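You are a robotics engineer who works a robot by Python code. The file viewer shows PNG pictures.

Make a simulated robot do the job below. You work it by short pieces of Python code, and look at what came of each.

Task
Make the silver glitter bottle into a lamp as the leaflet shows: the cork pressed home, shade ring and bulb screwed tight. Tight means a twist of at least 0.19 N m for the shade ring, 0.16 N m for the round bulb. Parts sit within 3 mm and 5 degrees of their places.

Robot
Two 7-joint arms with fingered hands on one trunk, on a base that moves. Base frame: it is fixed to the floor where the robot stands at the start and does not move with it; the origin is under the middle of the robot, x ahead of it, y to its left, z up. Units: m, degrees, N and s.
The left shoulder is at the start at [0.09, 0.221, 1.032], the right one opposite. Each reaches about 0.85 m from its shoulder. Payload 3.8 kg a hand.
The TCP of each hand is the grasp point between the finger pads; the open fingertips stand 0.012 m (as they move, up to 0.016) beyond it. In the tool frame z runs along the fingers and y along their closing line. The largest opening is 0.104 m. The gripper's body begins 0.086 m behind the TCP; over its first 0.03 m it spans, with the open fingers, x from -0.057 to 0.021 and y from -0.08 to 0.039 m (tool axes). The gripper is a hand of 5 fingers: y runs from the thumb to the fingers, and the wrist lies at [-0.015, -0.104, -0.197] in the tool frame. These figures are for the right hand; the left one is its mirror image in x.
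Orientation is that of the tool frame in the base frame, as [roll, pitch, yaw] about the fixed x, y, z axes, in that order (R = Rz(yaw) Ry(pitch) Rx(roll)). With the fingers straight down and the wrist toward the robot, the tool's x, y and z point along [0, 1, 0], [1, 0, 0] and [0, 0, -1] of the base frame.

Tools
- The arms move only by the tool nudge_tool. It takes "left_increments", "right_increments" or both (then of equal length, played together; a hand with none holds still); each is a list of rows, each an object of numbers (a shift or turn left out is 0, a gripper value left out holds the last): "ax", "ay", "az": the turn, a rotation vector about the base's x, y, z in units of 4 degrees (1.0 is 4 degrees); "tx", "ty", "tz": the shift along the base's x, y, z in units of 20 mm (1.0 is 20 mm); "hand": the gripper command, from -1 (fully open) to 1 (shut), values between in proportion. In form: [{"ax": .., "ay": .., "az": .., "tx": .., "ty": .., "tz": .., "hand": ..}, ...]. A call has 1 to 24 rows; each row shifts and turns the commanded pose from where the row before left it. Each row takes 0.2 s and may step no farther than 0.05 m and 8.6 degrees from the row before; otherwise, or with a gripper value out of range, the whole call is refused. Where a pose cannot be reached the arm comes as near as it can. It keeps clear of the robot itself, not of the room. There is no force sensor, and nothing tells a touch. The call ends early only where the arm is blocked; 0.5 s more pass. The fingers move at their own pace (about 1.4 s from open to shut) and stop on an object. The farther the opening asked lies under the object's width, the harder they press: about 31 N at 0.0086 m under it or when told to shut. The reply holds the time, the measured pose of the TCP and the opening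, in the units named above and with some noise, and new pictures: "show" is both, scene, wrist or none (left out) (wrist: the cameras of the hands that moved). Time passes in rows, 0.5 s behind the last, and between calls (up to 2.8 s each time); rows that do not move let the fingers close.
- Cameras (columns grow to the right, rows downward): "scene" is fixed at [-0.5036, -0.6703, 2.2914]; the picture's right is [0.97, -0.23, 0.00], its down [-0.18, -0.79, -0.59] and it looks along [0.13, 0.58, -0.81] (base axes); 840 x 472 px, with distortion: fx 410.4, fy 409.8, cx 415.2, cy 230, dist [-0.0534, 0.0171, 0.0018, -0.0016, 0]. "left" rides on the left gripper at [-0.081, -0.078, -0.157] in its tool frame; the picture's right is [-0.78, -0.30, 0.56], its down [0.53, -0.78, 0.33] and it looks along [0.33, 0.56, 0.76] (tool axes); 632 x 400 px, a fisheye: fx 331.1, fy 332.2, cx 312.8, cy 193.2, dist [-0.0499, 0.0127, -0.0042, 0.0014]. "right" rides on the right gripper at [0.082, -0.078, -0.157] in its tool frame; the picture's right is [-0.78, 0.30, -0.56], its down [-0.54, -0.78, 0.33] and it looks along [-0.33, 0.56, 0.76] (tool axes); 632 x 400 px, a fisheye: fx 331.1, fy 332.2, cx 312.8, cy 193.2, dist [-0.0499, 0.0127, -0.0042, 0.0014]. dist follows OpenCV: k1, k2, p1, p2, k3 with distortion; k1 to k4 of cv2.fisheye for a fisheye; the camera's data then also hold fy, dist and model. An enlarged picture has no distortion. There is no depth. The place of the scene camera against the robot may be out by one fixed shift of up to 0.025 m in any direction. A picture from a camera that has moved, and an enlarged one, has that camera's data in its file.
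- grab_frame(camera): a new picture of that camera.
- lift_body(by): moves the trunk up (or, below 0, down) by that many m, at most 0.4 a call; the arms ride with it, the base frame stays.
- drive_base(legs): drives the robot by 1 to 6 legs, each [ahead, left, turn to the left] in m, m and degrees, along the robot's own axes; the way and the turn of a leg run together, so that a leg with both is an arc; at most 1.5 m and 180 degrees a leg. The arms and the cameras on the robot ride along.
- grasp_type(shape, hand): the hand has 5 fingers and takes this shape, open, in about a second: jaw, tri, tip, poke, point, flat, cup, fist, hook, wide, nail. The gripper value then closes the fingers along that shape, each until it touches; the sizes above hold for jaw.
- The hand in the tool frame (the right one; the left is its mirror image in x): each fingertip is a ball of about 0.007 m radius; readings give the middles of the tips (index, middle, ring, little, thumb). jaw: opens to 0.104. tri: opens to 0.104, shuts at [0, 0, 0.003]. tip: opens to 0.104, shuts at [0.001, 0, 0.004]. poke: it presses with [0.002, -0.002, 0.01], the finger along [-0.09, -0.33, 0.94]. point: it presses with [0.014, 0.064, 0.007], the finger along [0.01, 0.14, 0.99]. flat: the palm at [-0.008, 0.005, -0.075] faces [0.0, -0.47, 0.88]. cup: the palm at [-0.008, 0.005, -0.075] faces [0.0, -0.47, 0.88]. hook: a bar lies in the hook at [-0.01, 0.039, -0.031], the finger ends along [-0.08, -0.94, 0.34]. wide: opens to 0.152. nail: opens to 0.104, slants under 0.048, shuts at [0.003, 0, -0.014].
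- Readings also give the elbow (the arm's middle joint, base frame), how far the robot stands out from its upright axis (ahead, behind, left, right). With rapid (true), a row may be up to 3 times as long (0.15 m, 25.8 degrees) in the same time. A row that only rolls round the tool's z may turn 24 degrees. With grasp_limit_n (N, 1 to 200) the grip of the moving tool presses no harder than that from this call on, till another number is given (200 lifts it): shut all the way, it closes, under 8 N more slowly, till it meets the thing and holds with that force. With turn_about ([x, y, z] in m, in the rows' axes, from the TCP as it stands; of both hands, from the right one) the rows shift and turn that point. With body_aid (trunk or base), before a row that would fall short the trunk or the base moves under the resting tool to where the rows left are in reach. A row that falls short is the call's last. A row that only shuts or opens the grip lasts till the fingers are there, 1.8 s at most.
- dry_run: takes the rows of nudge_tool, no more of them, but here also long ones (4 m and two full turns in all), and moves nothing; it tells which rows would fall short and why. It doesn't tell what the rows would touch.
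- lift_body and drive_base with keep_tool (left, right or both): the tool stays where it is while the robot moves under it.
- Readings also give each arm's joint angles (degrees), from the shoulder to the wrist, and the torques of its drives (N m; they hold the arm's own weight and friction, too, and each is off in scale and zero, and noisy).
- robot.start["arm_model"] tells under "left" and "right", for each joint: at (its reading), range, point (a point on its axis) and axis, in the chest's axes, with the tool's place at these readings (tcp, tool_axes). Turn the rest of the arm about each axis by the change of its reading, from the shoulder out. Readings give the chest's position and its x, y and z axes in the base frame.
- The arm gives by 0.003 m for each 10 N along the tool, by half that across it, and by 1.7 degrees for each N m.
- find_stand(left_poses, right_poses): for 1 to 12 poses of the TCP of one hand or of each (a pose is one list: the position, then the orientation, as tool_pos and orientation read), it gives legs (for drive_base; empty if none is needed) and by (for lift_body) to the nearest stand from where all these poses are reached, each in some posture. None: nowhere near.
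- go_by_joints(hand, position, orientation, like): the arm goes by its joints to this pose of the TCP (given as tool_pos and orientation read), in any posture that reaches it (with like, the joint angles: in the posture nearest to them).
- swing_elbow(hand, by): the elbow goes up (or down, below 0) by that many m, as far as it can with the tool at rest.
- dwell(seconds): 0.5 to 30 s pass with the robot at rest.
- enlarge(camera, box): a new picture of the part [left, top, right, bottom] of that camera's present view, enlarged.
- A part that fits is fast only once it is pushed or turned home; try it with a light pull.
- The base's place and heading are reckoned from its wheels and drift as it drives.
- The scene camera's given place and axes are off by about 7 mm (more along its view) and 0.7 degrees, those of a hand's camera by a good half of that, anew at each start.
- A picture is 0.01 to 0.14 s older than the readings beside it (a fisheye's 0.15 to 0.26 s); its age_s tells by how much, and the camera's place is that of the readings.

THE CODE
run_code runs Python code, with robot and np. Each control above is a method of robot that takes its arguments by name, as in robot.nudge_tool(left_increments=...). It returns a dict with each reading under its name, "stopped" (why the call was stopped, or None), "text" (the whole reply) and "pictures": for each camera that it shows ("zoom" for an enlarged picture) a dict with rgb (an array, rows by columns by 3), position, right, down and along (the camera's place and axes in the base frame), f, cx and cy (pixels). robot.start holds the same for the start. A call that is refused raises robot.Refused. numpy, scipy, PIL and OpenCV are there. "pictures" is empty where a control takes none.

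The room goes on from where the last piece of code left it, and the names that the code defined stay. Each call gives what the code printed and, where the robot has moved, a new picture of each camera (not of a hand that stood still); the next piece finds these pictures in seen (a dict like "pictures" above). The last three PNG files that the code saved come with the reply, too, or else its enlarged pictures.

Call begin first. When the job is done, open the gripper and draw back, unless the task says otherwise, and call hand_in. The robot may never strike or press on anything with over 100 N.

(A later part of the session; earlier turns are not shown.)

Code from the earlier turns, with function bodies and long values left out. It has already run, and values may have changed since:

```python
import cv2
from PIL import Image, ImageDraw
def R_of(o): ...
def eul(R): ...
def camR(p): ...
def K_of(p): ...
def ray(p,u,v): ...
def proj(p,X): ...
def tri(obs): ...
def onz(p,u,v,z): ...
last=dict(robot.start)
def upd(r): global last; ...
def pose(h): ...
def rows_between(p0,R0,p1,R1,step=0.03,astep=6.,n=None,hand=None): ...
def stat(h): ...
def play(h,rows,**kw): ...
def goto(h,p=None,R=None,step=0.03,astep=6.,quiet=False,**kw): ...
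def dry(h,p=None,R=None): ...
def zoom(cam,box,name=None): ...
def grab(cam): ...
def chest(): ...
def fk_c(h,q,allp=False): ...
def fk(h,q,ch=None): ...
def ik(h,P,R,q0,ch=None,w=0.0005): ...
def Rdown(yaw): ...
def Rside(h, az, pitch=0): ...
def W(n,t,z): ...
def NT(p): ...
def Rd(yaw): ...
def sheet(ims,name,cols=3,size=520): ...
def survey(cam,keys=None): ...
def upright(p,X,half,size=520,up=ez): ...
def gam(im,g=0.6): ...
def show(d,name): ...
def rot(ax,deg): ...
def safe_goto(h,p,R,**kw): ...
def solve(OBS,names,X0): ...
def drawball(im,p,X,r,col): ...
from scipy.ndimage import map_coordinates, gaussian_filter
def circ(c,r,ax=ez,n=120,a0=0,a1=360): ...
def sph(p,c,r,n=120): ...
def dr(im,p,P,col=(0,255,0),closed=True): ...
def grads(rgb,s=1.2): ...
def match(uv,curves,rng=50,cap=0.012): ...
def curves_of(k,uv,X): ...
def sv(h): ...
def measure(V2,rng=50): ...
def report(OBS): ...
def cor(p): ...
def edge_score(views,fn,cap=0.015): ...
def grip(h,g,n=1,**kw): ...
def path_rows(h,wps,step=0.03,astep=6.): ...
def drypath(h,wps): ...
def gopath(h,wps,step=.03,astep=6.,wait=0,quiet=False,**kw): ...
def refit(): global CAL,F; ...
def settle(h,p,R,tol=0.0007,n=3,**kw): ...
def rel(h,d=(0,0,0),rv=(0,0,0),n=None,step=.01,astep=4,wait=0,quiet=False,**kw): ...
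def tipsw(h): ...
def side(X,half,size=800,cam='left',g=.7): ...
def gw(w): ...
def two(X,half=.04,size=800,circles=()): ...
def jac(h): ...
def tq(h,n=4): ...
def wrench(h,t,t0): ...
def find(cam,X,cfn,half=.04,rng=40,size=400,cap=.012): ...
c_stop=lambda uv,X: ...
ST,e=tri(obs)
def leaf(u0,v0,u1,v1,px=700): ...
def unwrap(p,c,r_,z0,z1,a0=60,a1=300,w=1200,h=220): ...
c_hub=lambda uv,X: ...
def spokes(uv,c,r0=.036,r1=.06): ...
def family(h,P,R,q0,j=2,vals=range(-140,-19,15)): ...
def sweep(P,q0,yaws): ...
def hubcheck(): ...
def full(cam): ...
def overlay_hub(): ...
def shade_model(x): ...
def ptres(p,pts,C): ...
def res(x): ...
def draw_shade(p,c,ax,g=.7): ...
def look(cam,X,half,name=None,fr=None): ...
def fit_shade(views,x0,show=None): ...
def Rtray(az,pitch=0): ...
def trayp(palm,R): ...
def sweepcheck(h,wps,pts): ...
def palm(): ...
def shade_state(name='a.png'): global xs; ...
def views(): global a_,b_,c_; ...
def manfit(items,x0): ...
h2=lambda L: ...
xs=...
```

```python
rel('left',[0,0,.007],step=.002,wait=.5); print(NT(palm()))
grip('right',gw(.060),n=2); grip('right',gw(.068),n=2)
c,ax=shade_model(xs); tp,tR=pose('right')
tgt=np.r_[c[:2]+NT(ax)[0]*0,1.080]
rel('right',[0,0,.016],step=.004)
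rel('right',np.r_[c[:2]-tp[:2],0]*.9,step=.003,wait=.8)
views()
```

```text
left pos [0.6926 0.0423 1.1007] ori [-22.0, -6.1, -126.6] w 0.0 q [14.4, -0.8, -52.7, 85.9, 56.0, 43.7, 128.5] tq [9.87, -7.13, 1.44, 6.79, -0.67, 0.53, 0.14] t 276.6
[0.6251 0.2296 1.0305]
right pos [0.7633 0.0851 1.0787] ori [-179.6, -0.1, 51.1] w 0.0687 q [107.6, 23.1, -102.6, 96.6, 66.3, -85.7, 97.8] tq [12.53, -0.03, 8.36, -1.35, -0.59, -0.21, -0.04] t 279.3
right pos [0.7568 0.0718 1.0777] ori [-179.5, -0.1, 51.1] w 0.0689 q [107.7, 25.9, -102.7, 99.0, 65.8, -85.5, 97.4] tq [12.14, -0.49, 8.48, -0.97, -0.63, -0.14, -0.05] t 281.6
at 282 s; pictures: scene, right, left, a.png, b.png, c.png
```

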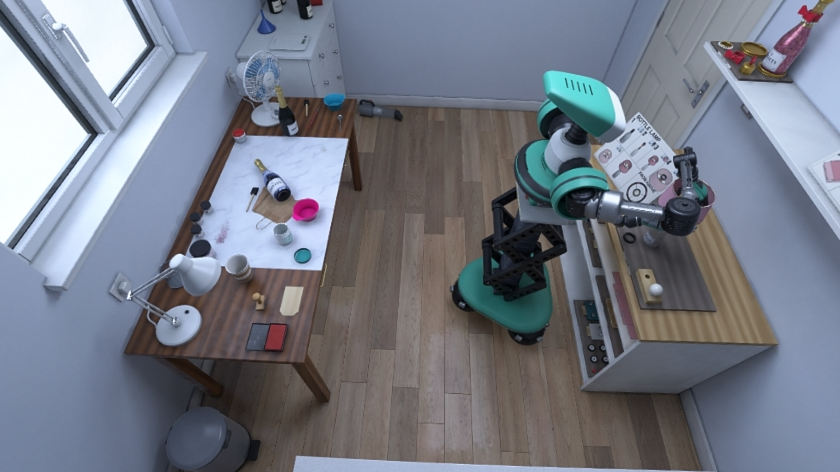

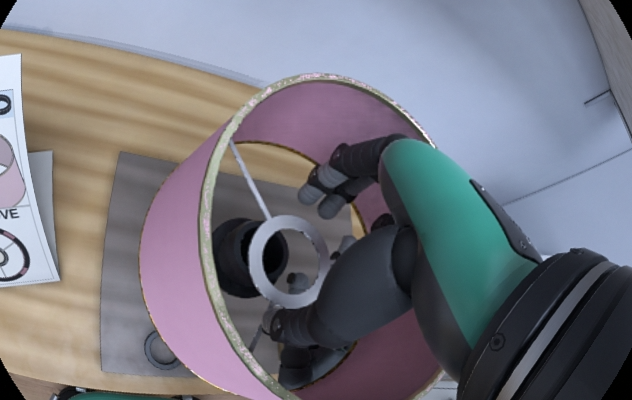

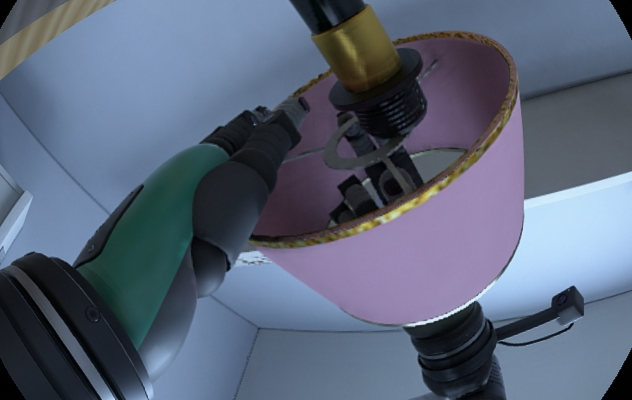

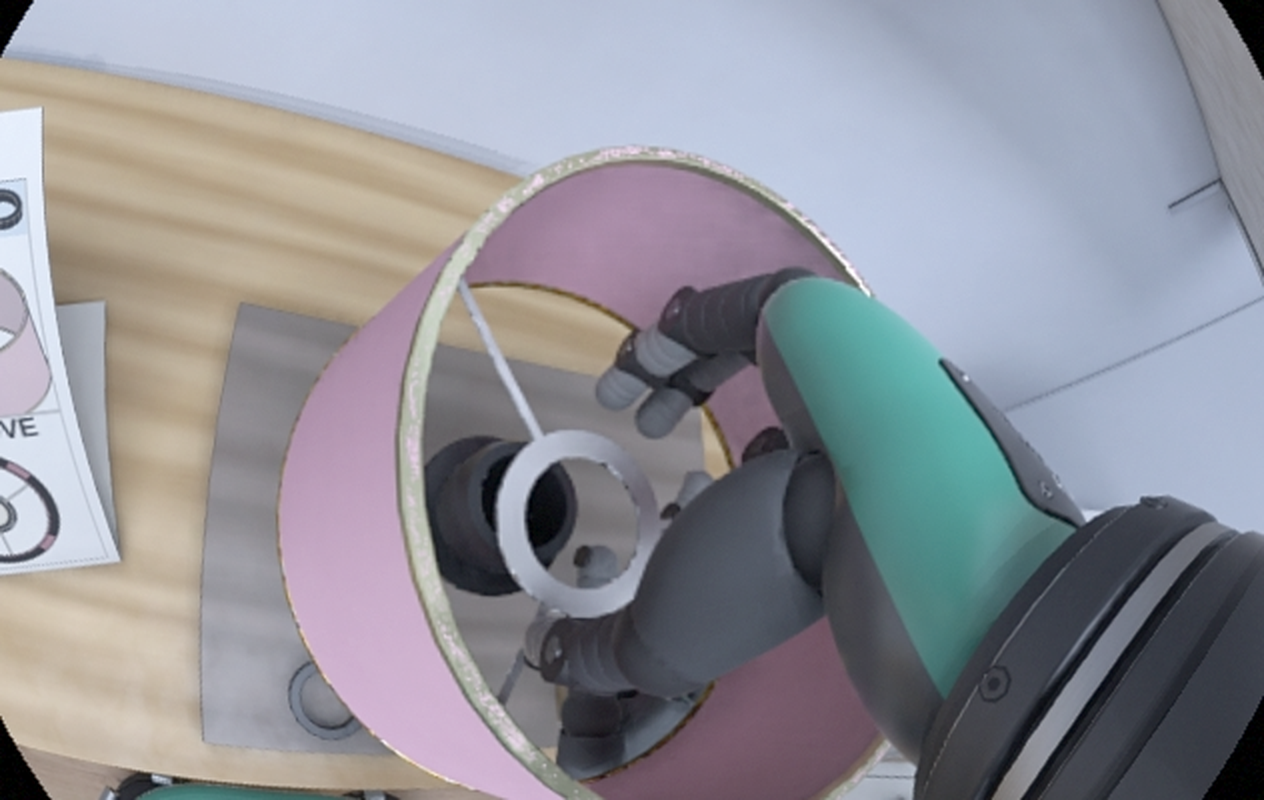

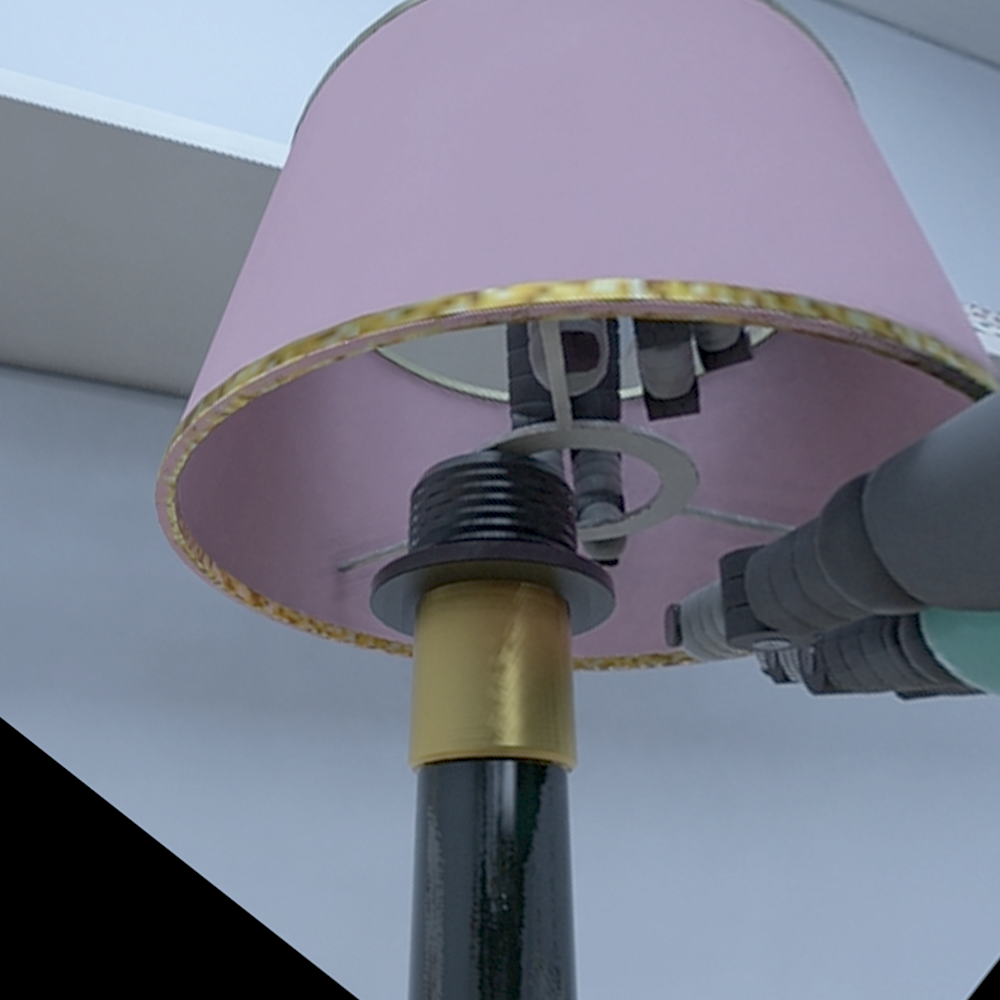

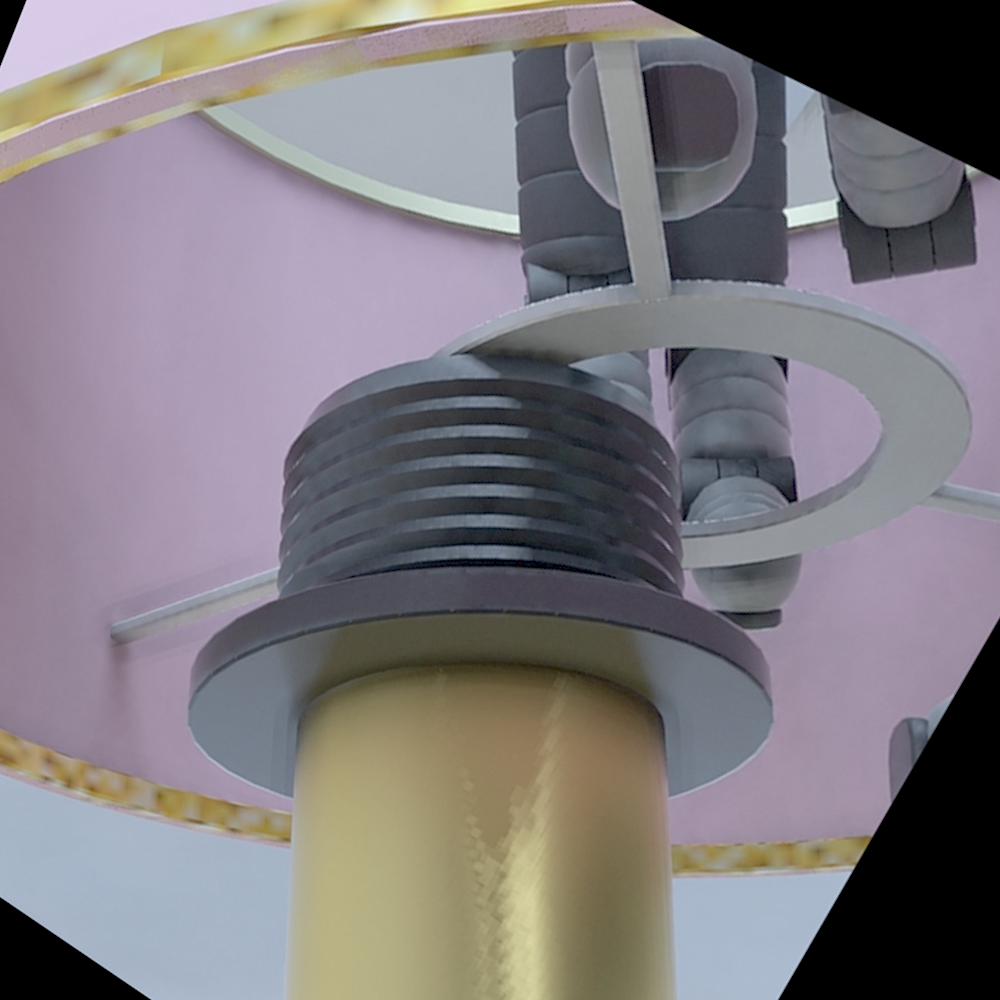

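```python
rel('right',[0,0,.006],step=.003,wait=.6,quiet=True)
Hh=np.r_[c[:2],1.0678]
o,im=find('right',Hh,c_hub,half=.05,size=600); Hh=onz(*o,Hh[2]); sp=spokes(cor(look('right',Hh,.07)),Hh,.032,.05); print(Hh,NT(Hh-ST),'spoke',sp)
YG=sp-38
gopath('right',[(np.r_[Hh[:2],1.084],Rd(YG))],astep=3,wait=.8)
o,im2=find('right',Hh,c_hub,half=.05,size=600); Hh=onz(*o,Hh[2]); sp=spokes(cor(look('right',Hh,.07)),Hh,.032,.05); print(Hh,NT(Hh-ST),'spoke',sp)
uv,im3=side(ST,.05,600,g=.55); dr(im3,uv,circ(Hh-[0,0,.002],.0286)); dr(im3,uv,circ(ST-[0,0,.031],.0267))
sheet([im,im2,im3],'a.png',3,600)
```

```text
[0.7549 0.0732 1.0678] [-0.0045 -0.0159  0.0024] spoke 34.0
right pos [0.7542 0.0736 1.0852] ori [-179.9, 0.1, 69.5] w 0.0689 q [109.1, 31.9, -103.0, 103.7, 65.7, -74.6, 81.2] tq [12.33, -0.7, 8.56, -1.2, -0.64, 0.12, -0.03] t 285.7
[0.7551 0.0715 1.0678] [-0.0039 -0.0175  0.0024] spoke 34.5
at 286 s; pictures: scene, right, a.png
```

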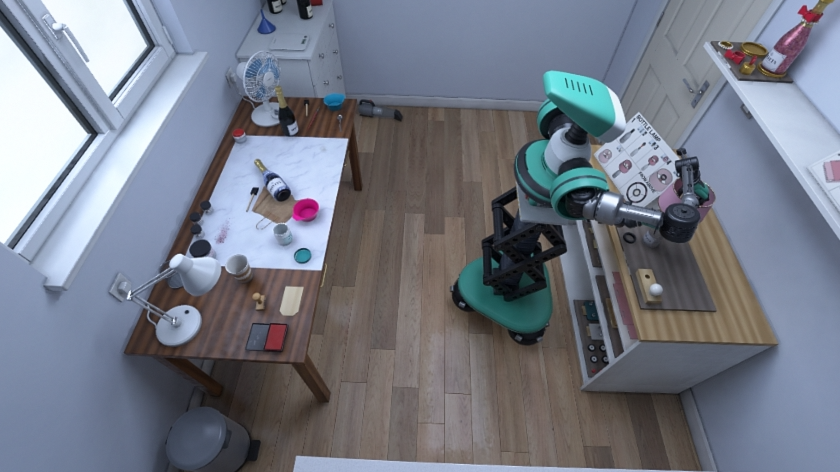

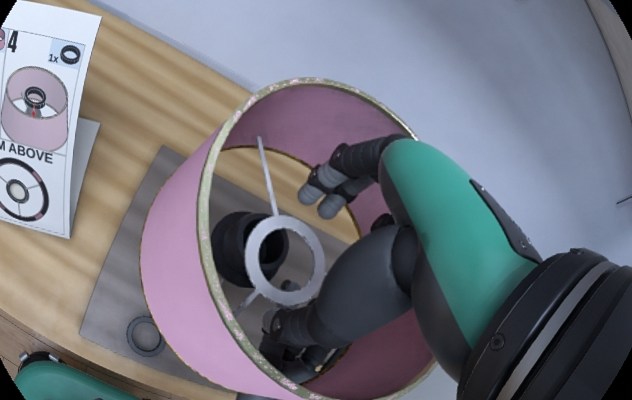

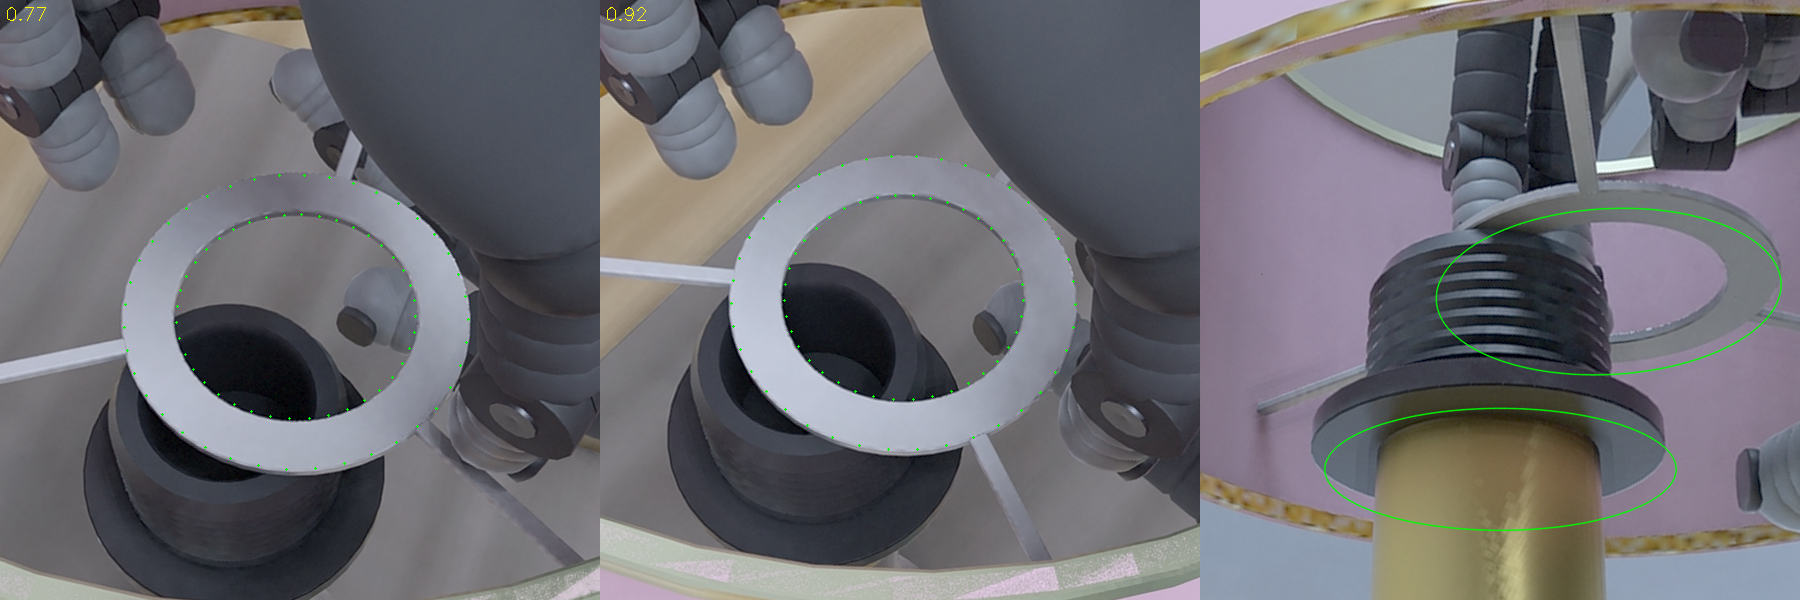

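```python
rel('right',[0.0003,-.0015,-.0145],step=.003,wait=.7)
def both(X=None,half=.045,size=800):
    X=ST if X is None else X
    uv,im=side(X,half,size,'right',.6); uv2,im3=side(X,half,size,g=.55); sheet([im,im3],'a.png',2,size); return uv,uv2
Hh[2]=1.0683
o,im2=find('right',Hh,c_hub,half=.05,size=600); Hh=onz(*o,Hh[2]); tp,tR=pose('right'); print(Hh,tR.T@(Hh-tp))
uvs=both(Hh)
```

```text
right pos [0.7542 0.071  1.0692] ori [-179.9, 0.1, 69.5] w 0.0689 q [107.6, 32.1, -103.8, 103.9, 63.9, -73.6, 82.0] tq [12.05, -0.21, 8.49, -0.82, -0.59, 0.19, 0.04] t 287.6
[0.7547 0.0724 1.0683] [0.0015 0.     0.0009]
at 288 s; pictures: scene, right, a.png
```

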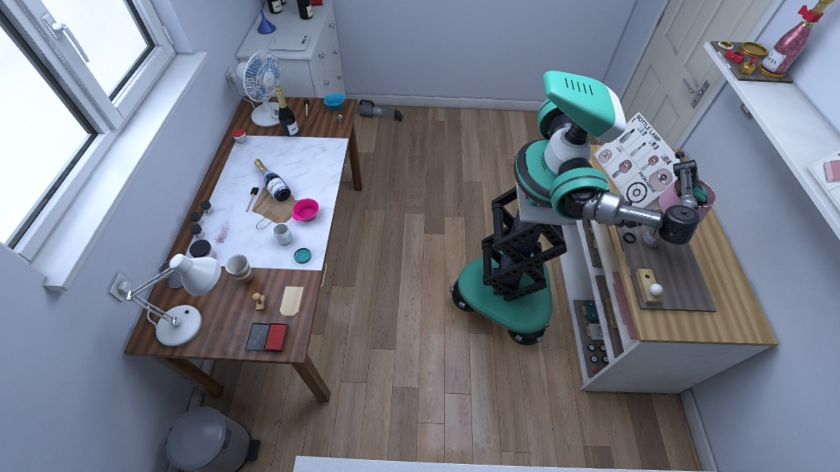

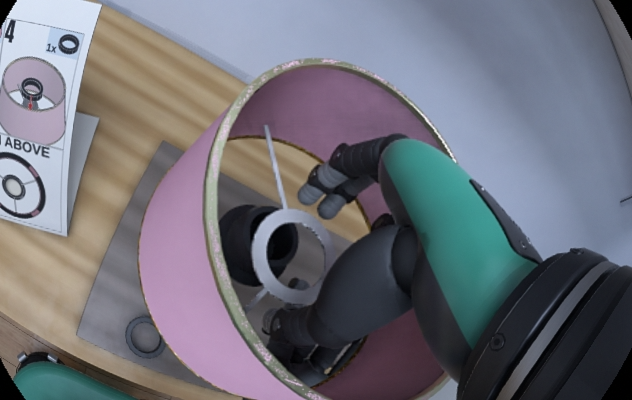

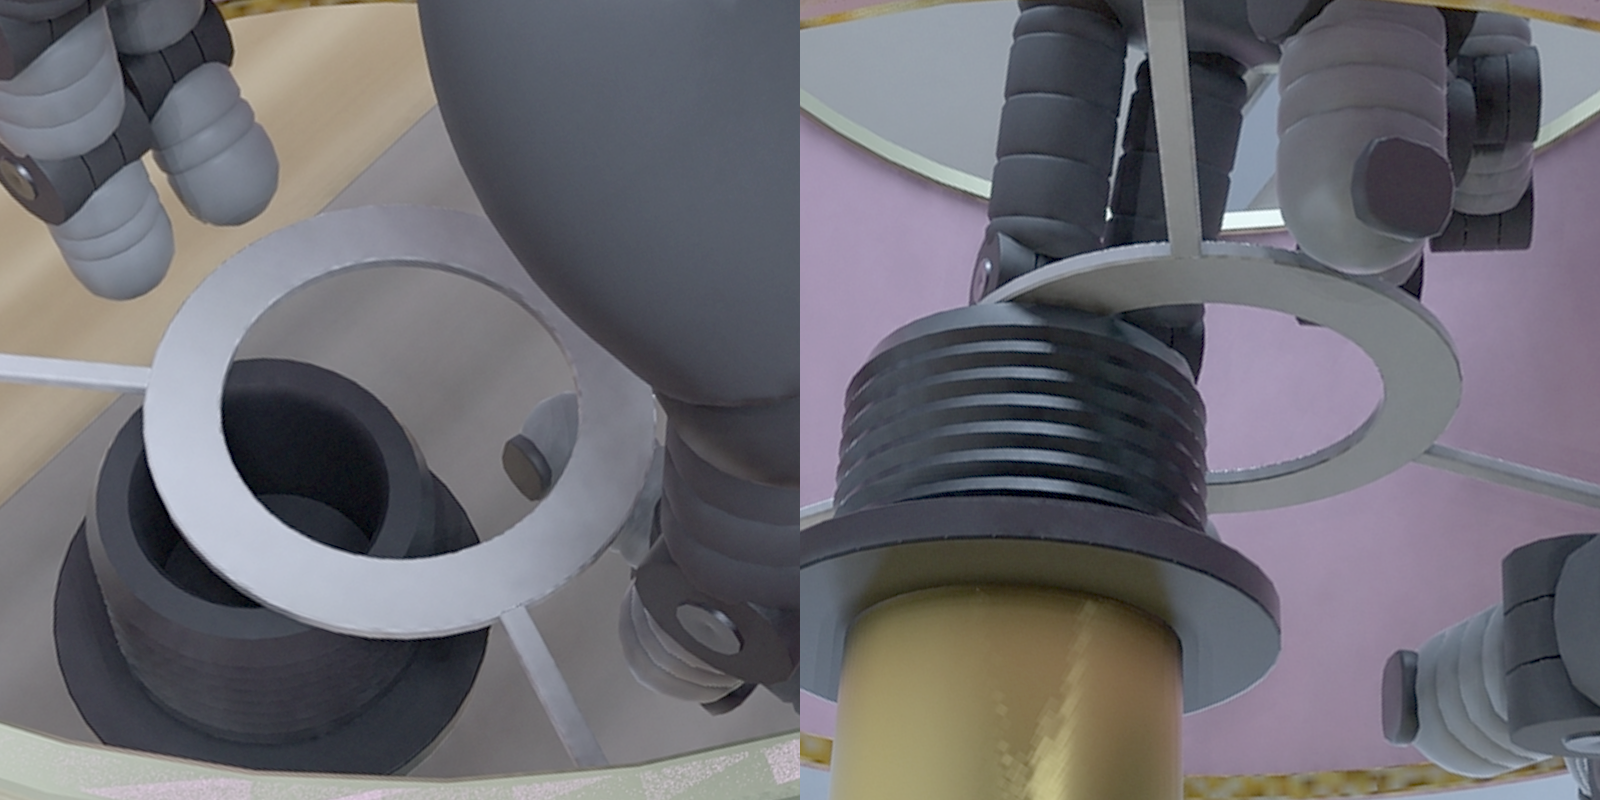

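```python
grip('right',gw(.056),grasp_limit_n=5,n=2)
grip('right',gw(.046),grasp_limit_n=9,n=4); upd(robot.dwell(seconds=.6)); stat('right'); print(last['right_fingertips'])
g0=full('right')
rel('right',[0,0,.004],step=.001,wait=.8)
g1=full('right')
uvs=both(Hh)
Image.fromarray(((g0['rgb'].astype(int)+g1['rgb'])//2).astype(np.uint8)).resize((1264,800),Image.LANCZOS).save('b.png')
```

```text
right pos [0.7543 0.071  1.0691] ori [-179.9, 0.1, 69.5] w 0.0501 q [107.6, 32.1, -103.8, 103.9, 63.9, -73.6, 82.0] tq [12.19, -0.01, 8.8, -1.03, -0.63, 0.1, 0.01] t 290.9
[[0.009, 0.0313, 0.0037], [-0.0088, 0.0311, 0.0037], [-0.0249, -0.0055, -0.0651], [-0.0368, -0.006, -0.0696], [0.0002, -0.0336, 0.0034]]
right pos [0.7544 0.0714 1.0736] ori [-179.9, 0.1, 69.5] w 0.0501 q [107.9, 32.1, -103.4, 103.9, 64.3, -74.0, 81.8] tq [11.97, -0.58, 8.7, -0.93, -0.63, 0.17, -0.03] t 292.9
at 293 s; pictures: scene, right, a.png, b.png
```

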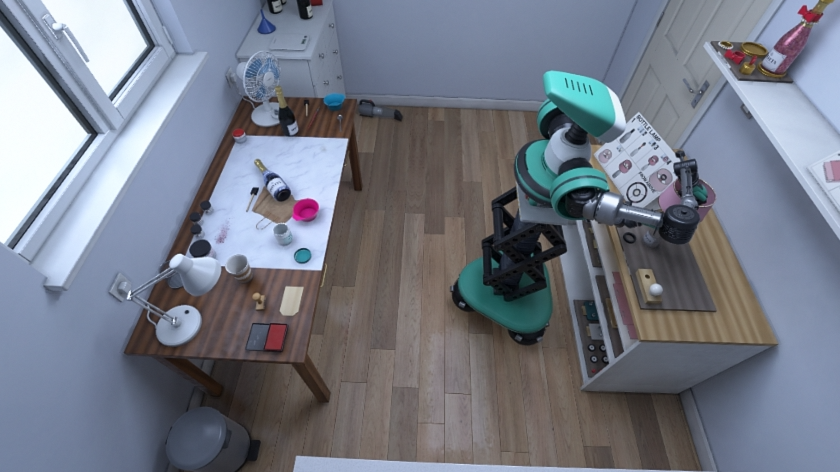

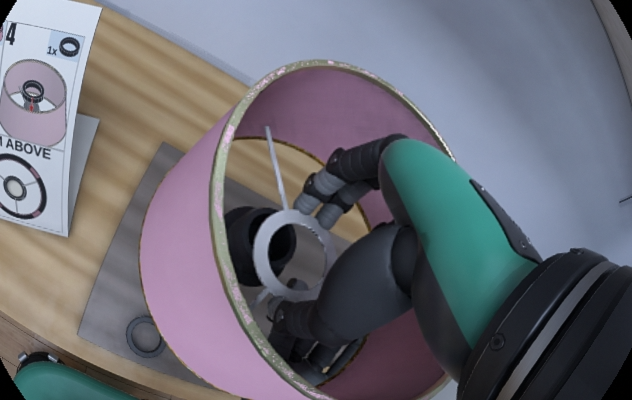

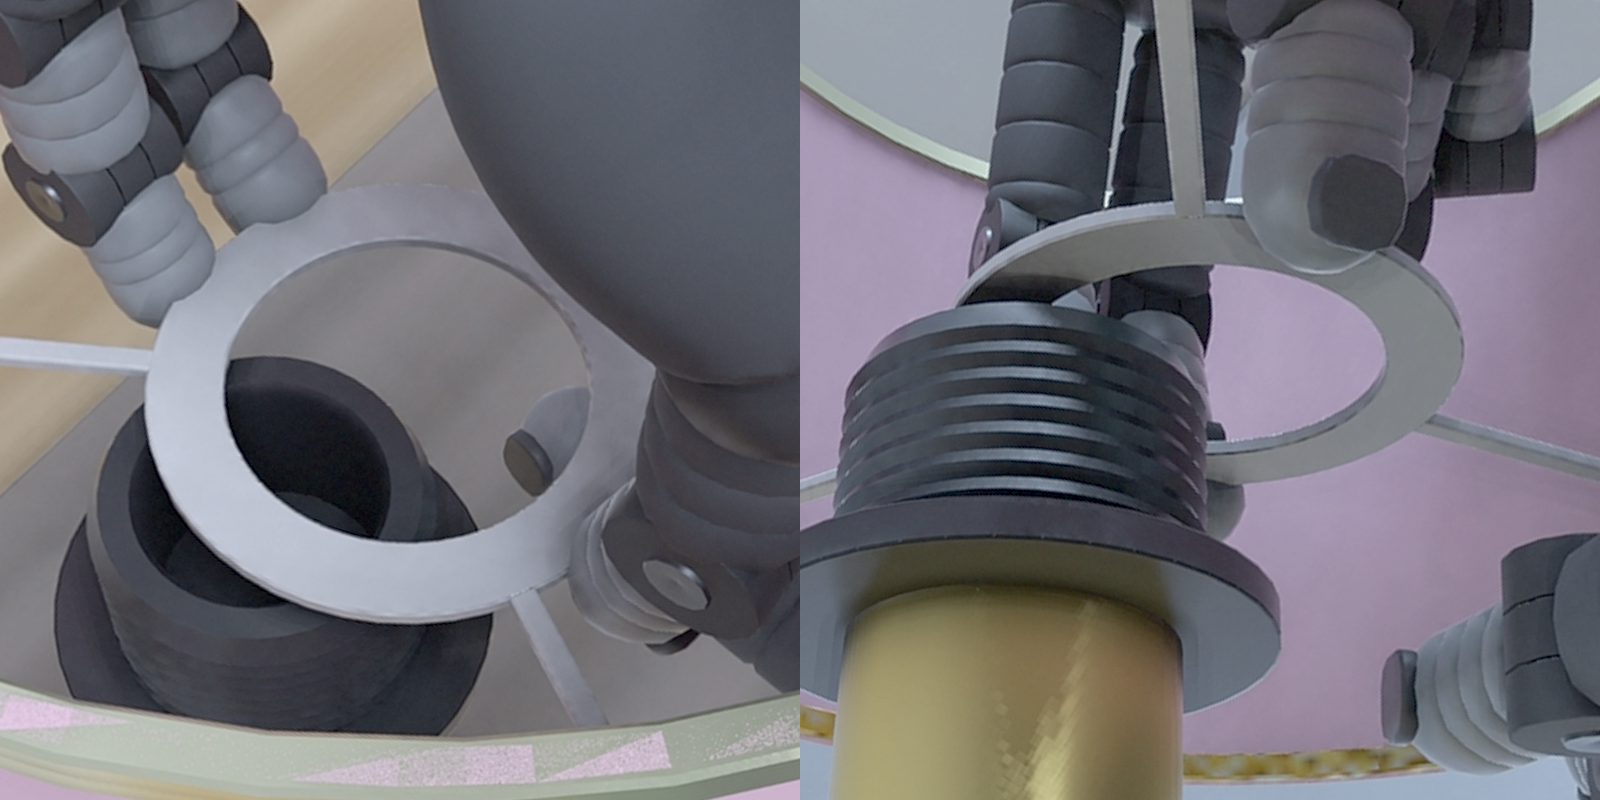

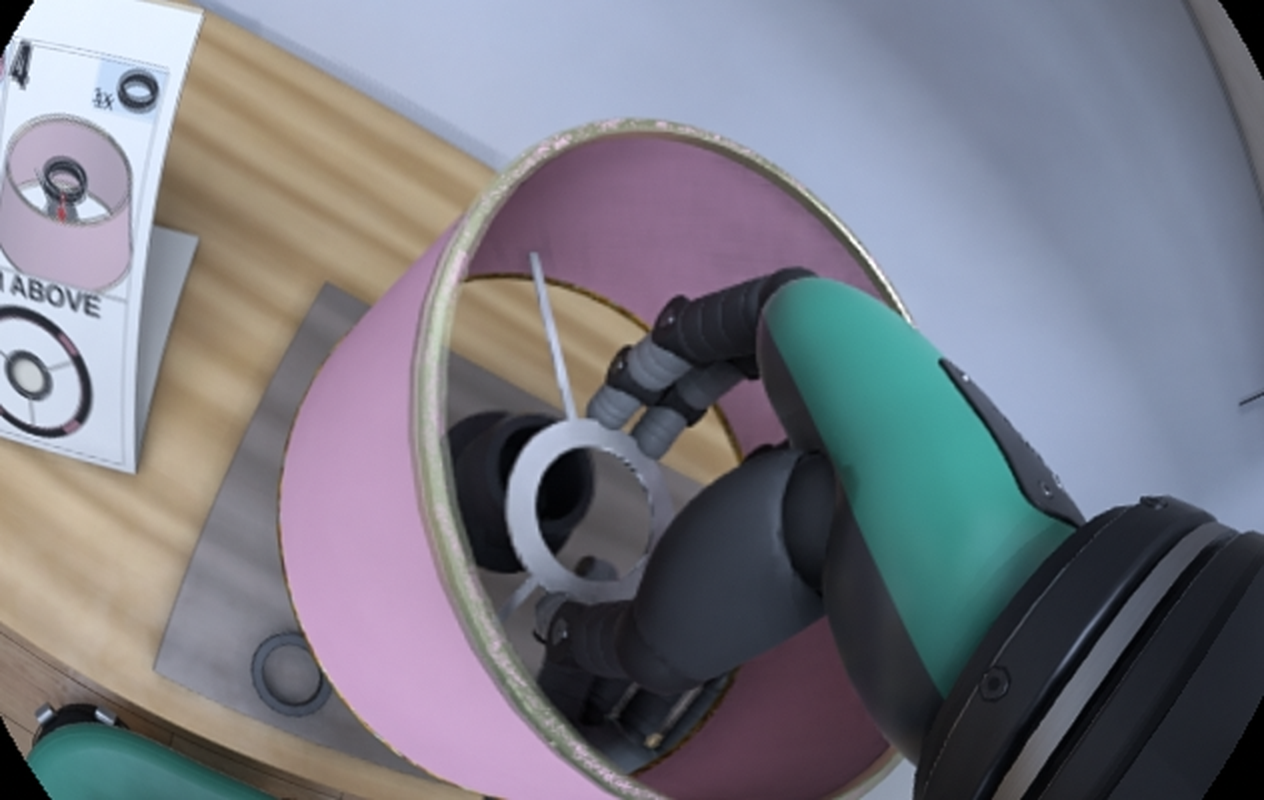

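```python
rel('right',[0,0,.003],step=.002,quiet=True)
d=ST-Hh; rel('right',[d[0],d[1],0],step=.003,quiet=True)
rel('right',rv=[0,0,24.5],astep=3,wait=.8)
def c_socktop(uv,X): return [circ(X,.0143),circ(X,.0172)]
def c_flangebot(uv,X): return [circ(X,.0266)]
def relhub(H0,show=True):
    A=[];b=[];ims=[]
    for cam,Xs,cs,dzh in(('right',ST,c_socktop,0),('left',ST-[0,0,.031],c_flangebot,-.0017)):
        p=cor(look(cam,ST-[0,0,.01*(cam=='left')],.06)); uv=upright(p,ST-[0,0,.01*(cam=='left')],.05,700); im=gam(uv['rgb'],.6).copy()
        s1,q1,P1=match(uv,cs(uv,Xs),16 if cam=='right' else 30,.008); Hc=H0+[0,0,dzh]
        s2,q2,P2=match(uv,c_hub(uv,Hc),36)
        for P,col in((P1+s1,(255,255,0)),(P2+s2,(0,255,0))):
            for q in P[::3]: cv2.circle(im,tuple(np.round(q).astype(int)),1,col,-1)
        ims.append(im)
        k1=np.linalg.norm(Xs-uv['position'])/uv['f']; k2=np.linalg.norm(Hc-uv['position'])/uv['f']
        e=s2*k2-s1*k1; A+=[uv['right'],uv['down']]; b+=list(e); print(cam,np.round(s1*k1*1000,1),np.round(e*1000,2),round(q1,2),round(q2,2))
    x,*_=np.linalg.lstsq(np.array(A),np.array(b),rcond=None); H=H0+x
    print('hub top - socket top',(H-ST)*1000,'resid',(np.array(A)@x-b)*1000); sheet(ims,'a.png',2,800); return H
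H=relhub(ST+[0,0,.010])
```

```text
right pos [0.7635 0.0863 1.0769] ori [-180.0, 0.1, 94.0] w 0.0502 q [106.3, 35.6, -101.8, 102.2, 70.4, -59.4, 54.3] tq [12.48, -1.02, 9.07, -0.92, -0.53, 0.69, 0.01] t 298.1
right [-1.6 -1. ] [2.6  1.38] 0.67 0.73
left [-1.9 -3.2] [3.48 1.29] 0.68 0.62
hub top - socket top [-2.314  -2.0645  8.1323] resid [ 0.4786 -0.0584 -0.4809  0.0346]
at 298 s; pictures: scene, right, a.png
```

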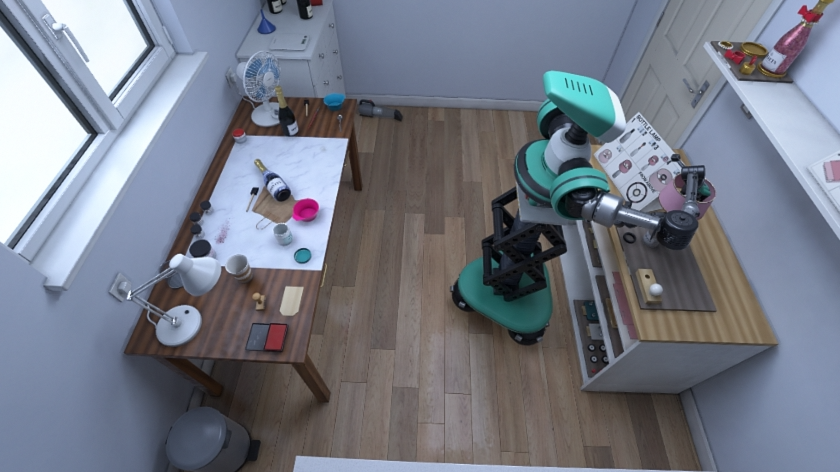

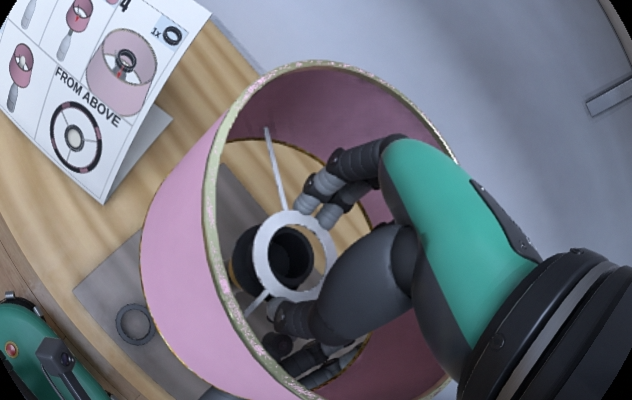

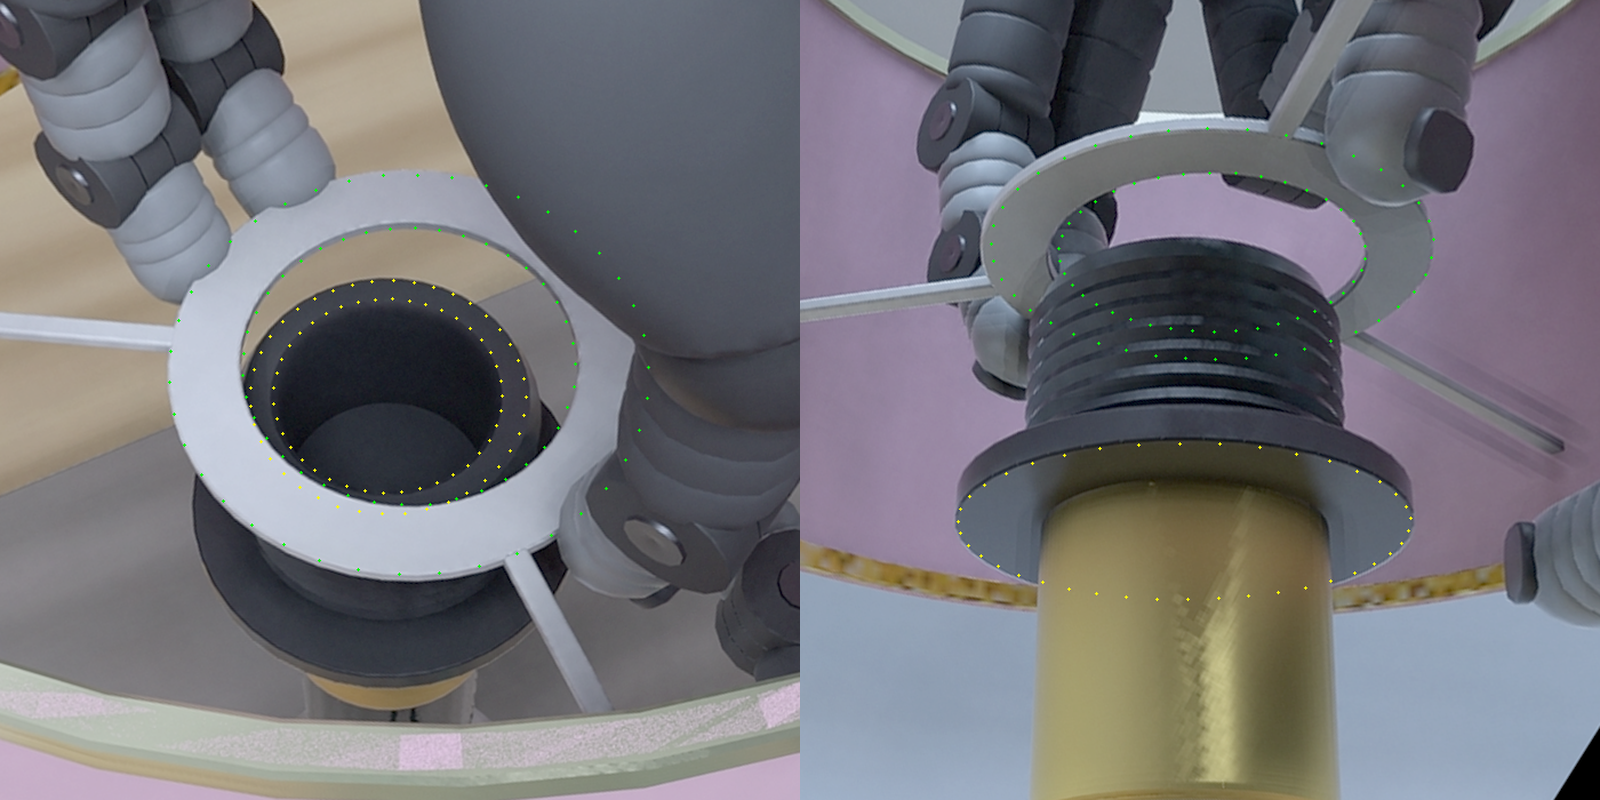

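```python
rel('left',[0,0,-.014],step=.004,quiet=True)
for dz in(-.003,-.002):
    e=(ST-H)*[1,1,0]*.85
    rel('right',e+[0,0,dz],n=2,wait=.8)
    H=relhub(H+e+[0,0,dz])
```

```text
right pos [0.7653 0.0882 1.0737] ori [-180.0, 0.1, 94.0] w 0.0502 q [105.9, 35.1, -101.9, 101.9, 70.0, -59.3, 54.6] tq [12.44, -1.12, 9.32, -1.07, -0.46, 0.66, -0.04] t 300.9
right [-1.8 -1.3] [-0.59  1.22] 0.66 0.74
left [-1.3 -2.7] [-0.68  0.05] 0.76 0.64
hub top - socket top [-0.7478  0.8098  4.5277] resid [ 0.035  -0.0048 -0.0352  0.003 ]
right pos [0.7653 0.0883 1.073 ] ori [-180.0, 0.1, 94.0] w 0.05 q [105.6, 35.0, -101.9, 101.6, 69.9, -59.1, 54.5] tq [12.56, -0.06, 9.28, -1.01, -0.51, 0.66, -0.02] t 302.3
right [-1.4  1. ] [-0.44 -1.14] 0.64 0.7
left [-1.2 -2.7] [-0.4   0.72] 0.77 0.68
hub top - socket top [ 1.2435 -0.4041  2.5179] resid [-0.0865  0.012   0.087  -0.0075]
at 302 s; pictures: scene, right, left, a.png
```

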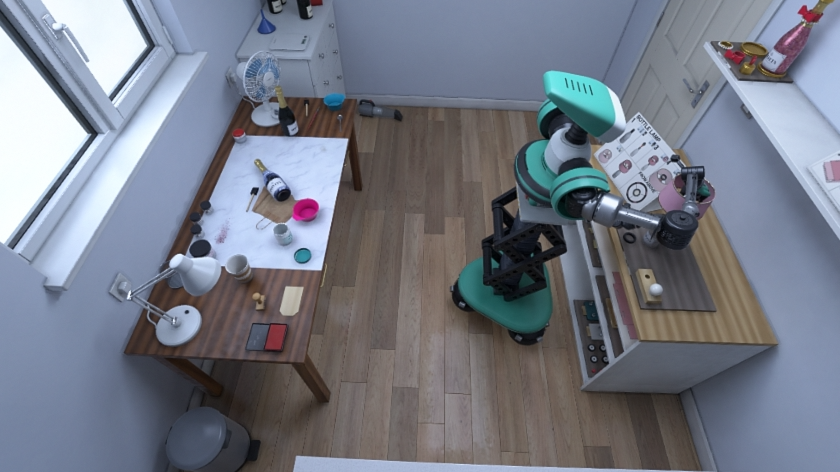

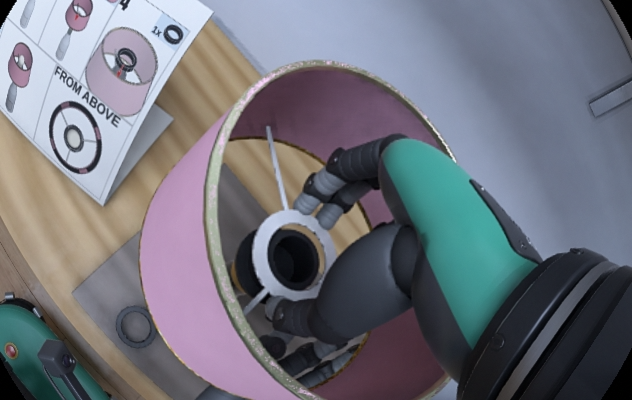

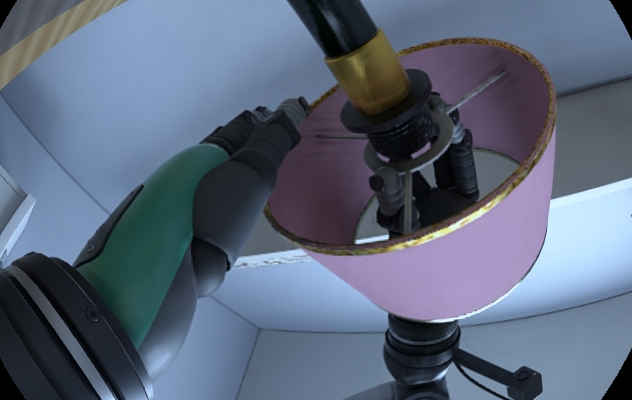

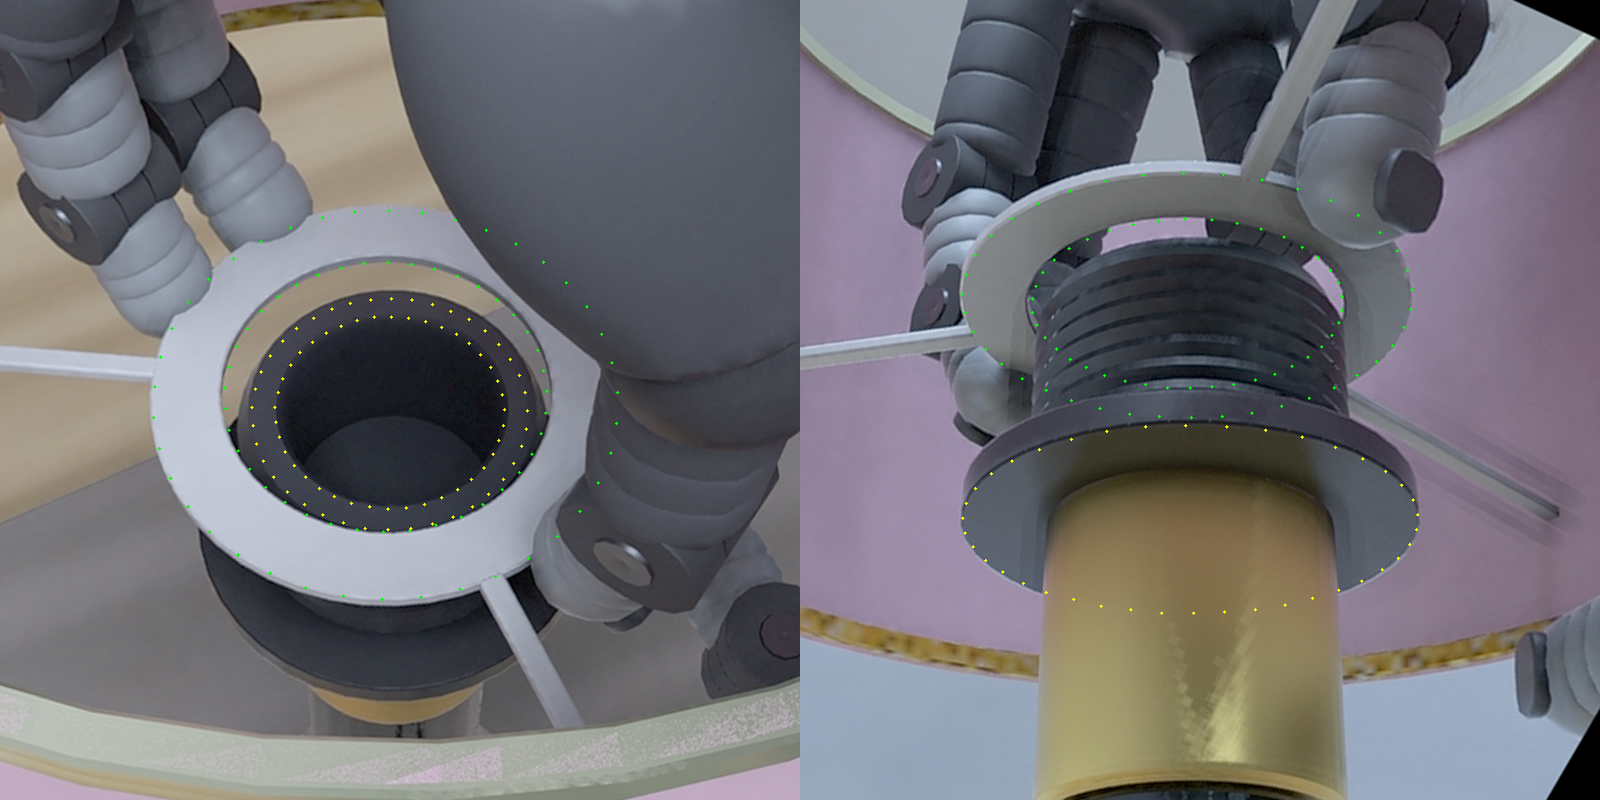

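```python
def rimpos():
    g=grab('right')['rgb'].astype(np.float32); m=(g[...,1]-g[...,2])/(g.sum(2)+30)
    a=gaussian_filter(m[180:260,185:250].mean(0),1.5); b=gaussian_filter(m[45:90,295:335].mean(1),1.5)
    def pk(v):
        i=np.argmax(v); w=np.clip(v[max(i-8,0):i+9]-v[i]+.03,0,None); return (w*np.arange(max(i-8,0),max(i-8,0)+len(w))).sum()/w.sum()
    return np.array([pk(a),pk(b)])
r0=rimpos(); print(r0)
uvr=upright(cor(look('right',ST,.05)),ST,.05,200); fw=uvr['along']*[1,1,0]; fw/=np.linalg.norm(fw)
rel('right',uvr['right']*.0005+fw*.0005+[0,0,-.0015],n=1,wait=.6,quiet=True)
for i in range(6):
    r1=rimpos(); print(pose('right')[0],r1-r0,last['right_width'])
    if np.abs(r1-r0).max()>3: break
    rel('right',[0,0,-.0015],n=1,wait=.6,quiet=True)
uvs=both()
```

```text
[25.2757 20.1948]
[0.7655 0.0881 1.0724] [2.8949 0.6727] 0.05
[0.7663 0.0898 1.0689] [ 4.7641 -0.4048] 0.0503
at 305 s; pictures: scene, a.png
```

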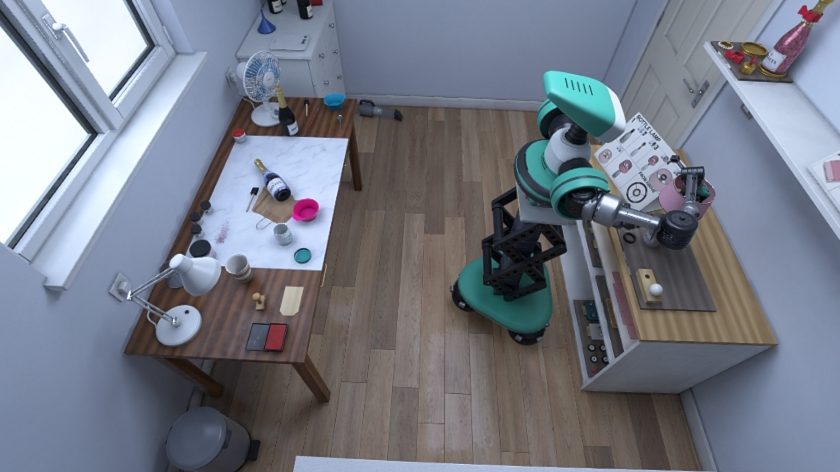

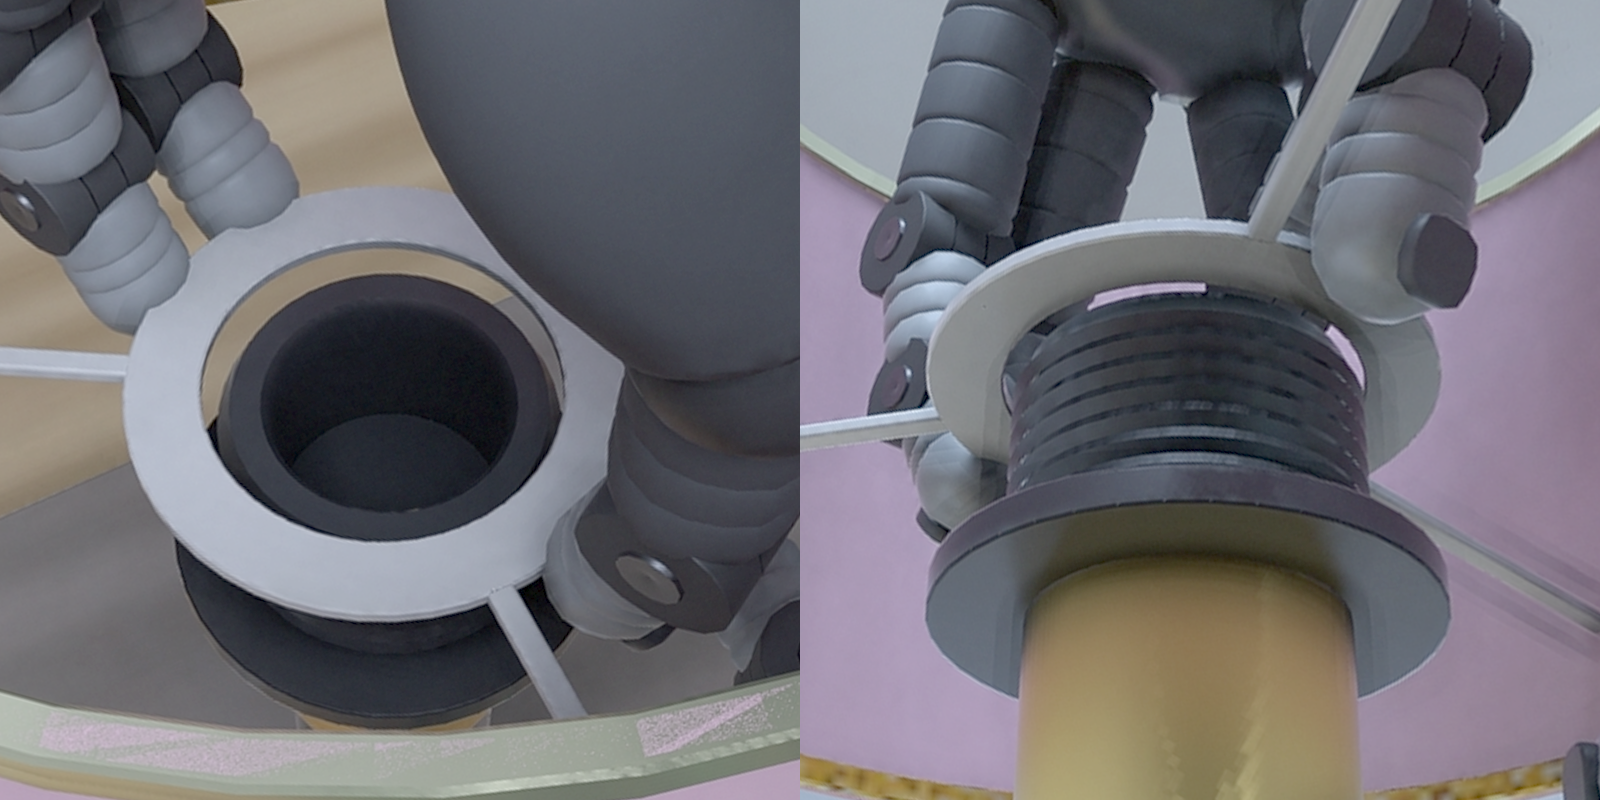

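```python
rt=uvr['right']
rel('right',rt*.0009-fw*.0007,n=1,wait=.8)
print(rimpos()-r0)
uvs=both()
```

```text
right pos [0.7663 0.089  1.0681] ori [-180.0, 0.1, 94.0] w 0.0503 q [105.4, 35.0, -102.0, 101.7, 69.5, -58.9, 54.7] tq [12.46, -0.1, 9.06, -0.77, -0.46, 0.72, 0.0] t 305.8
[4.6591 0.3418]
at 306 s; pictures: scene, a.png
```

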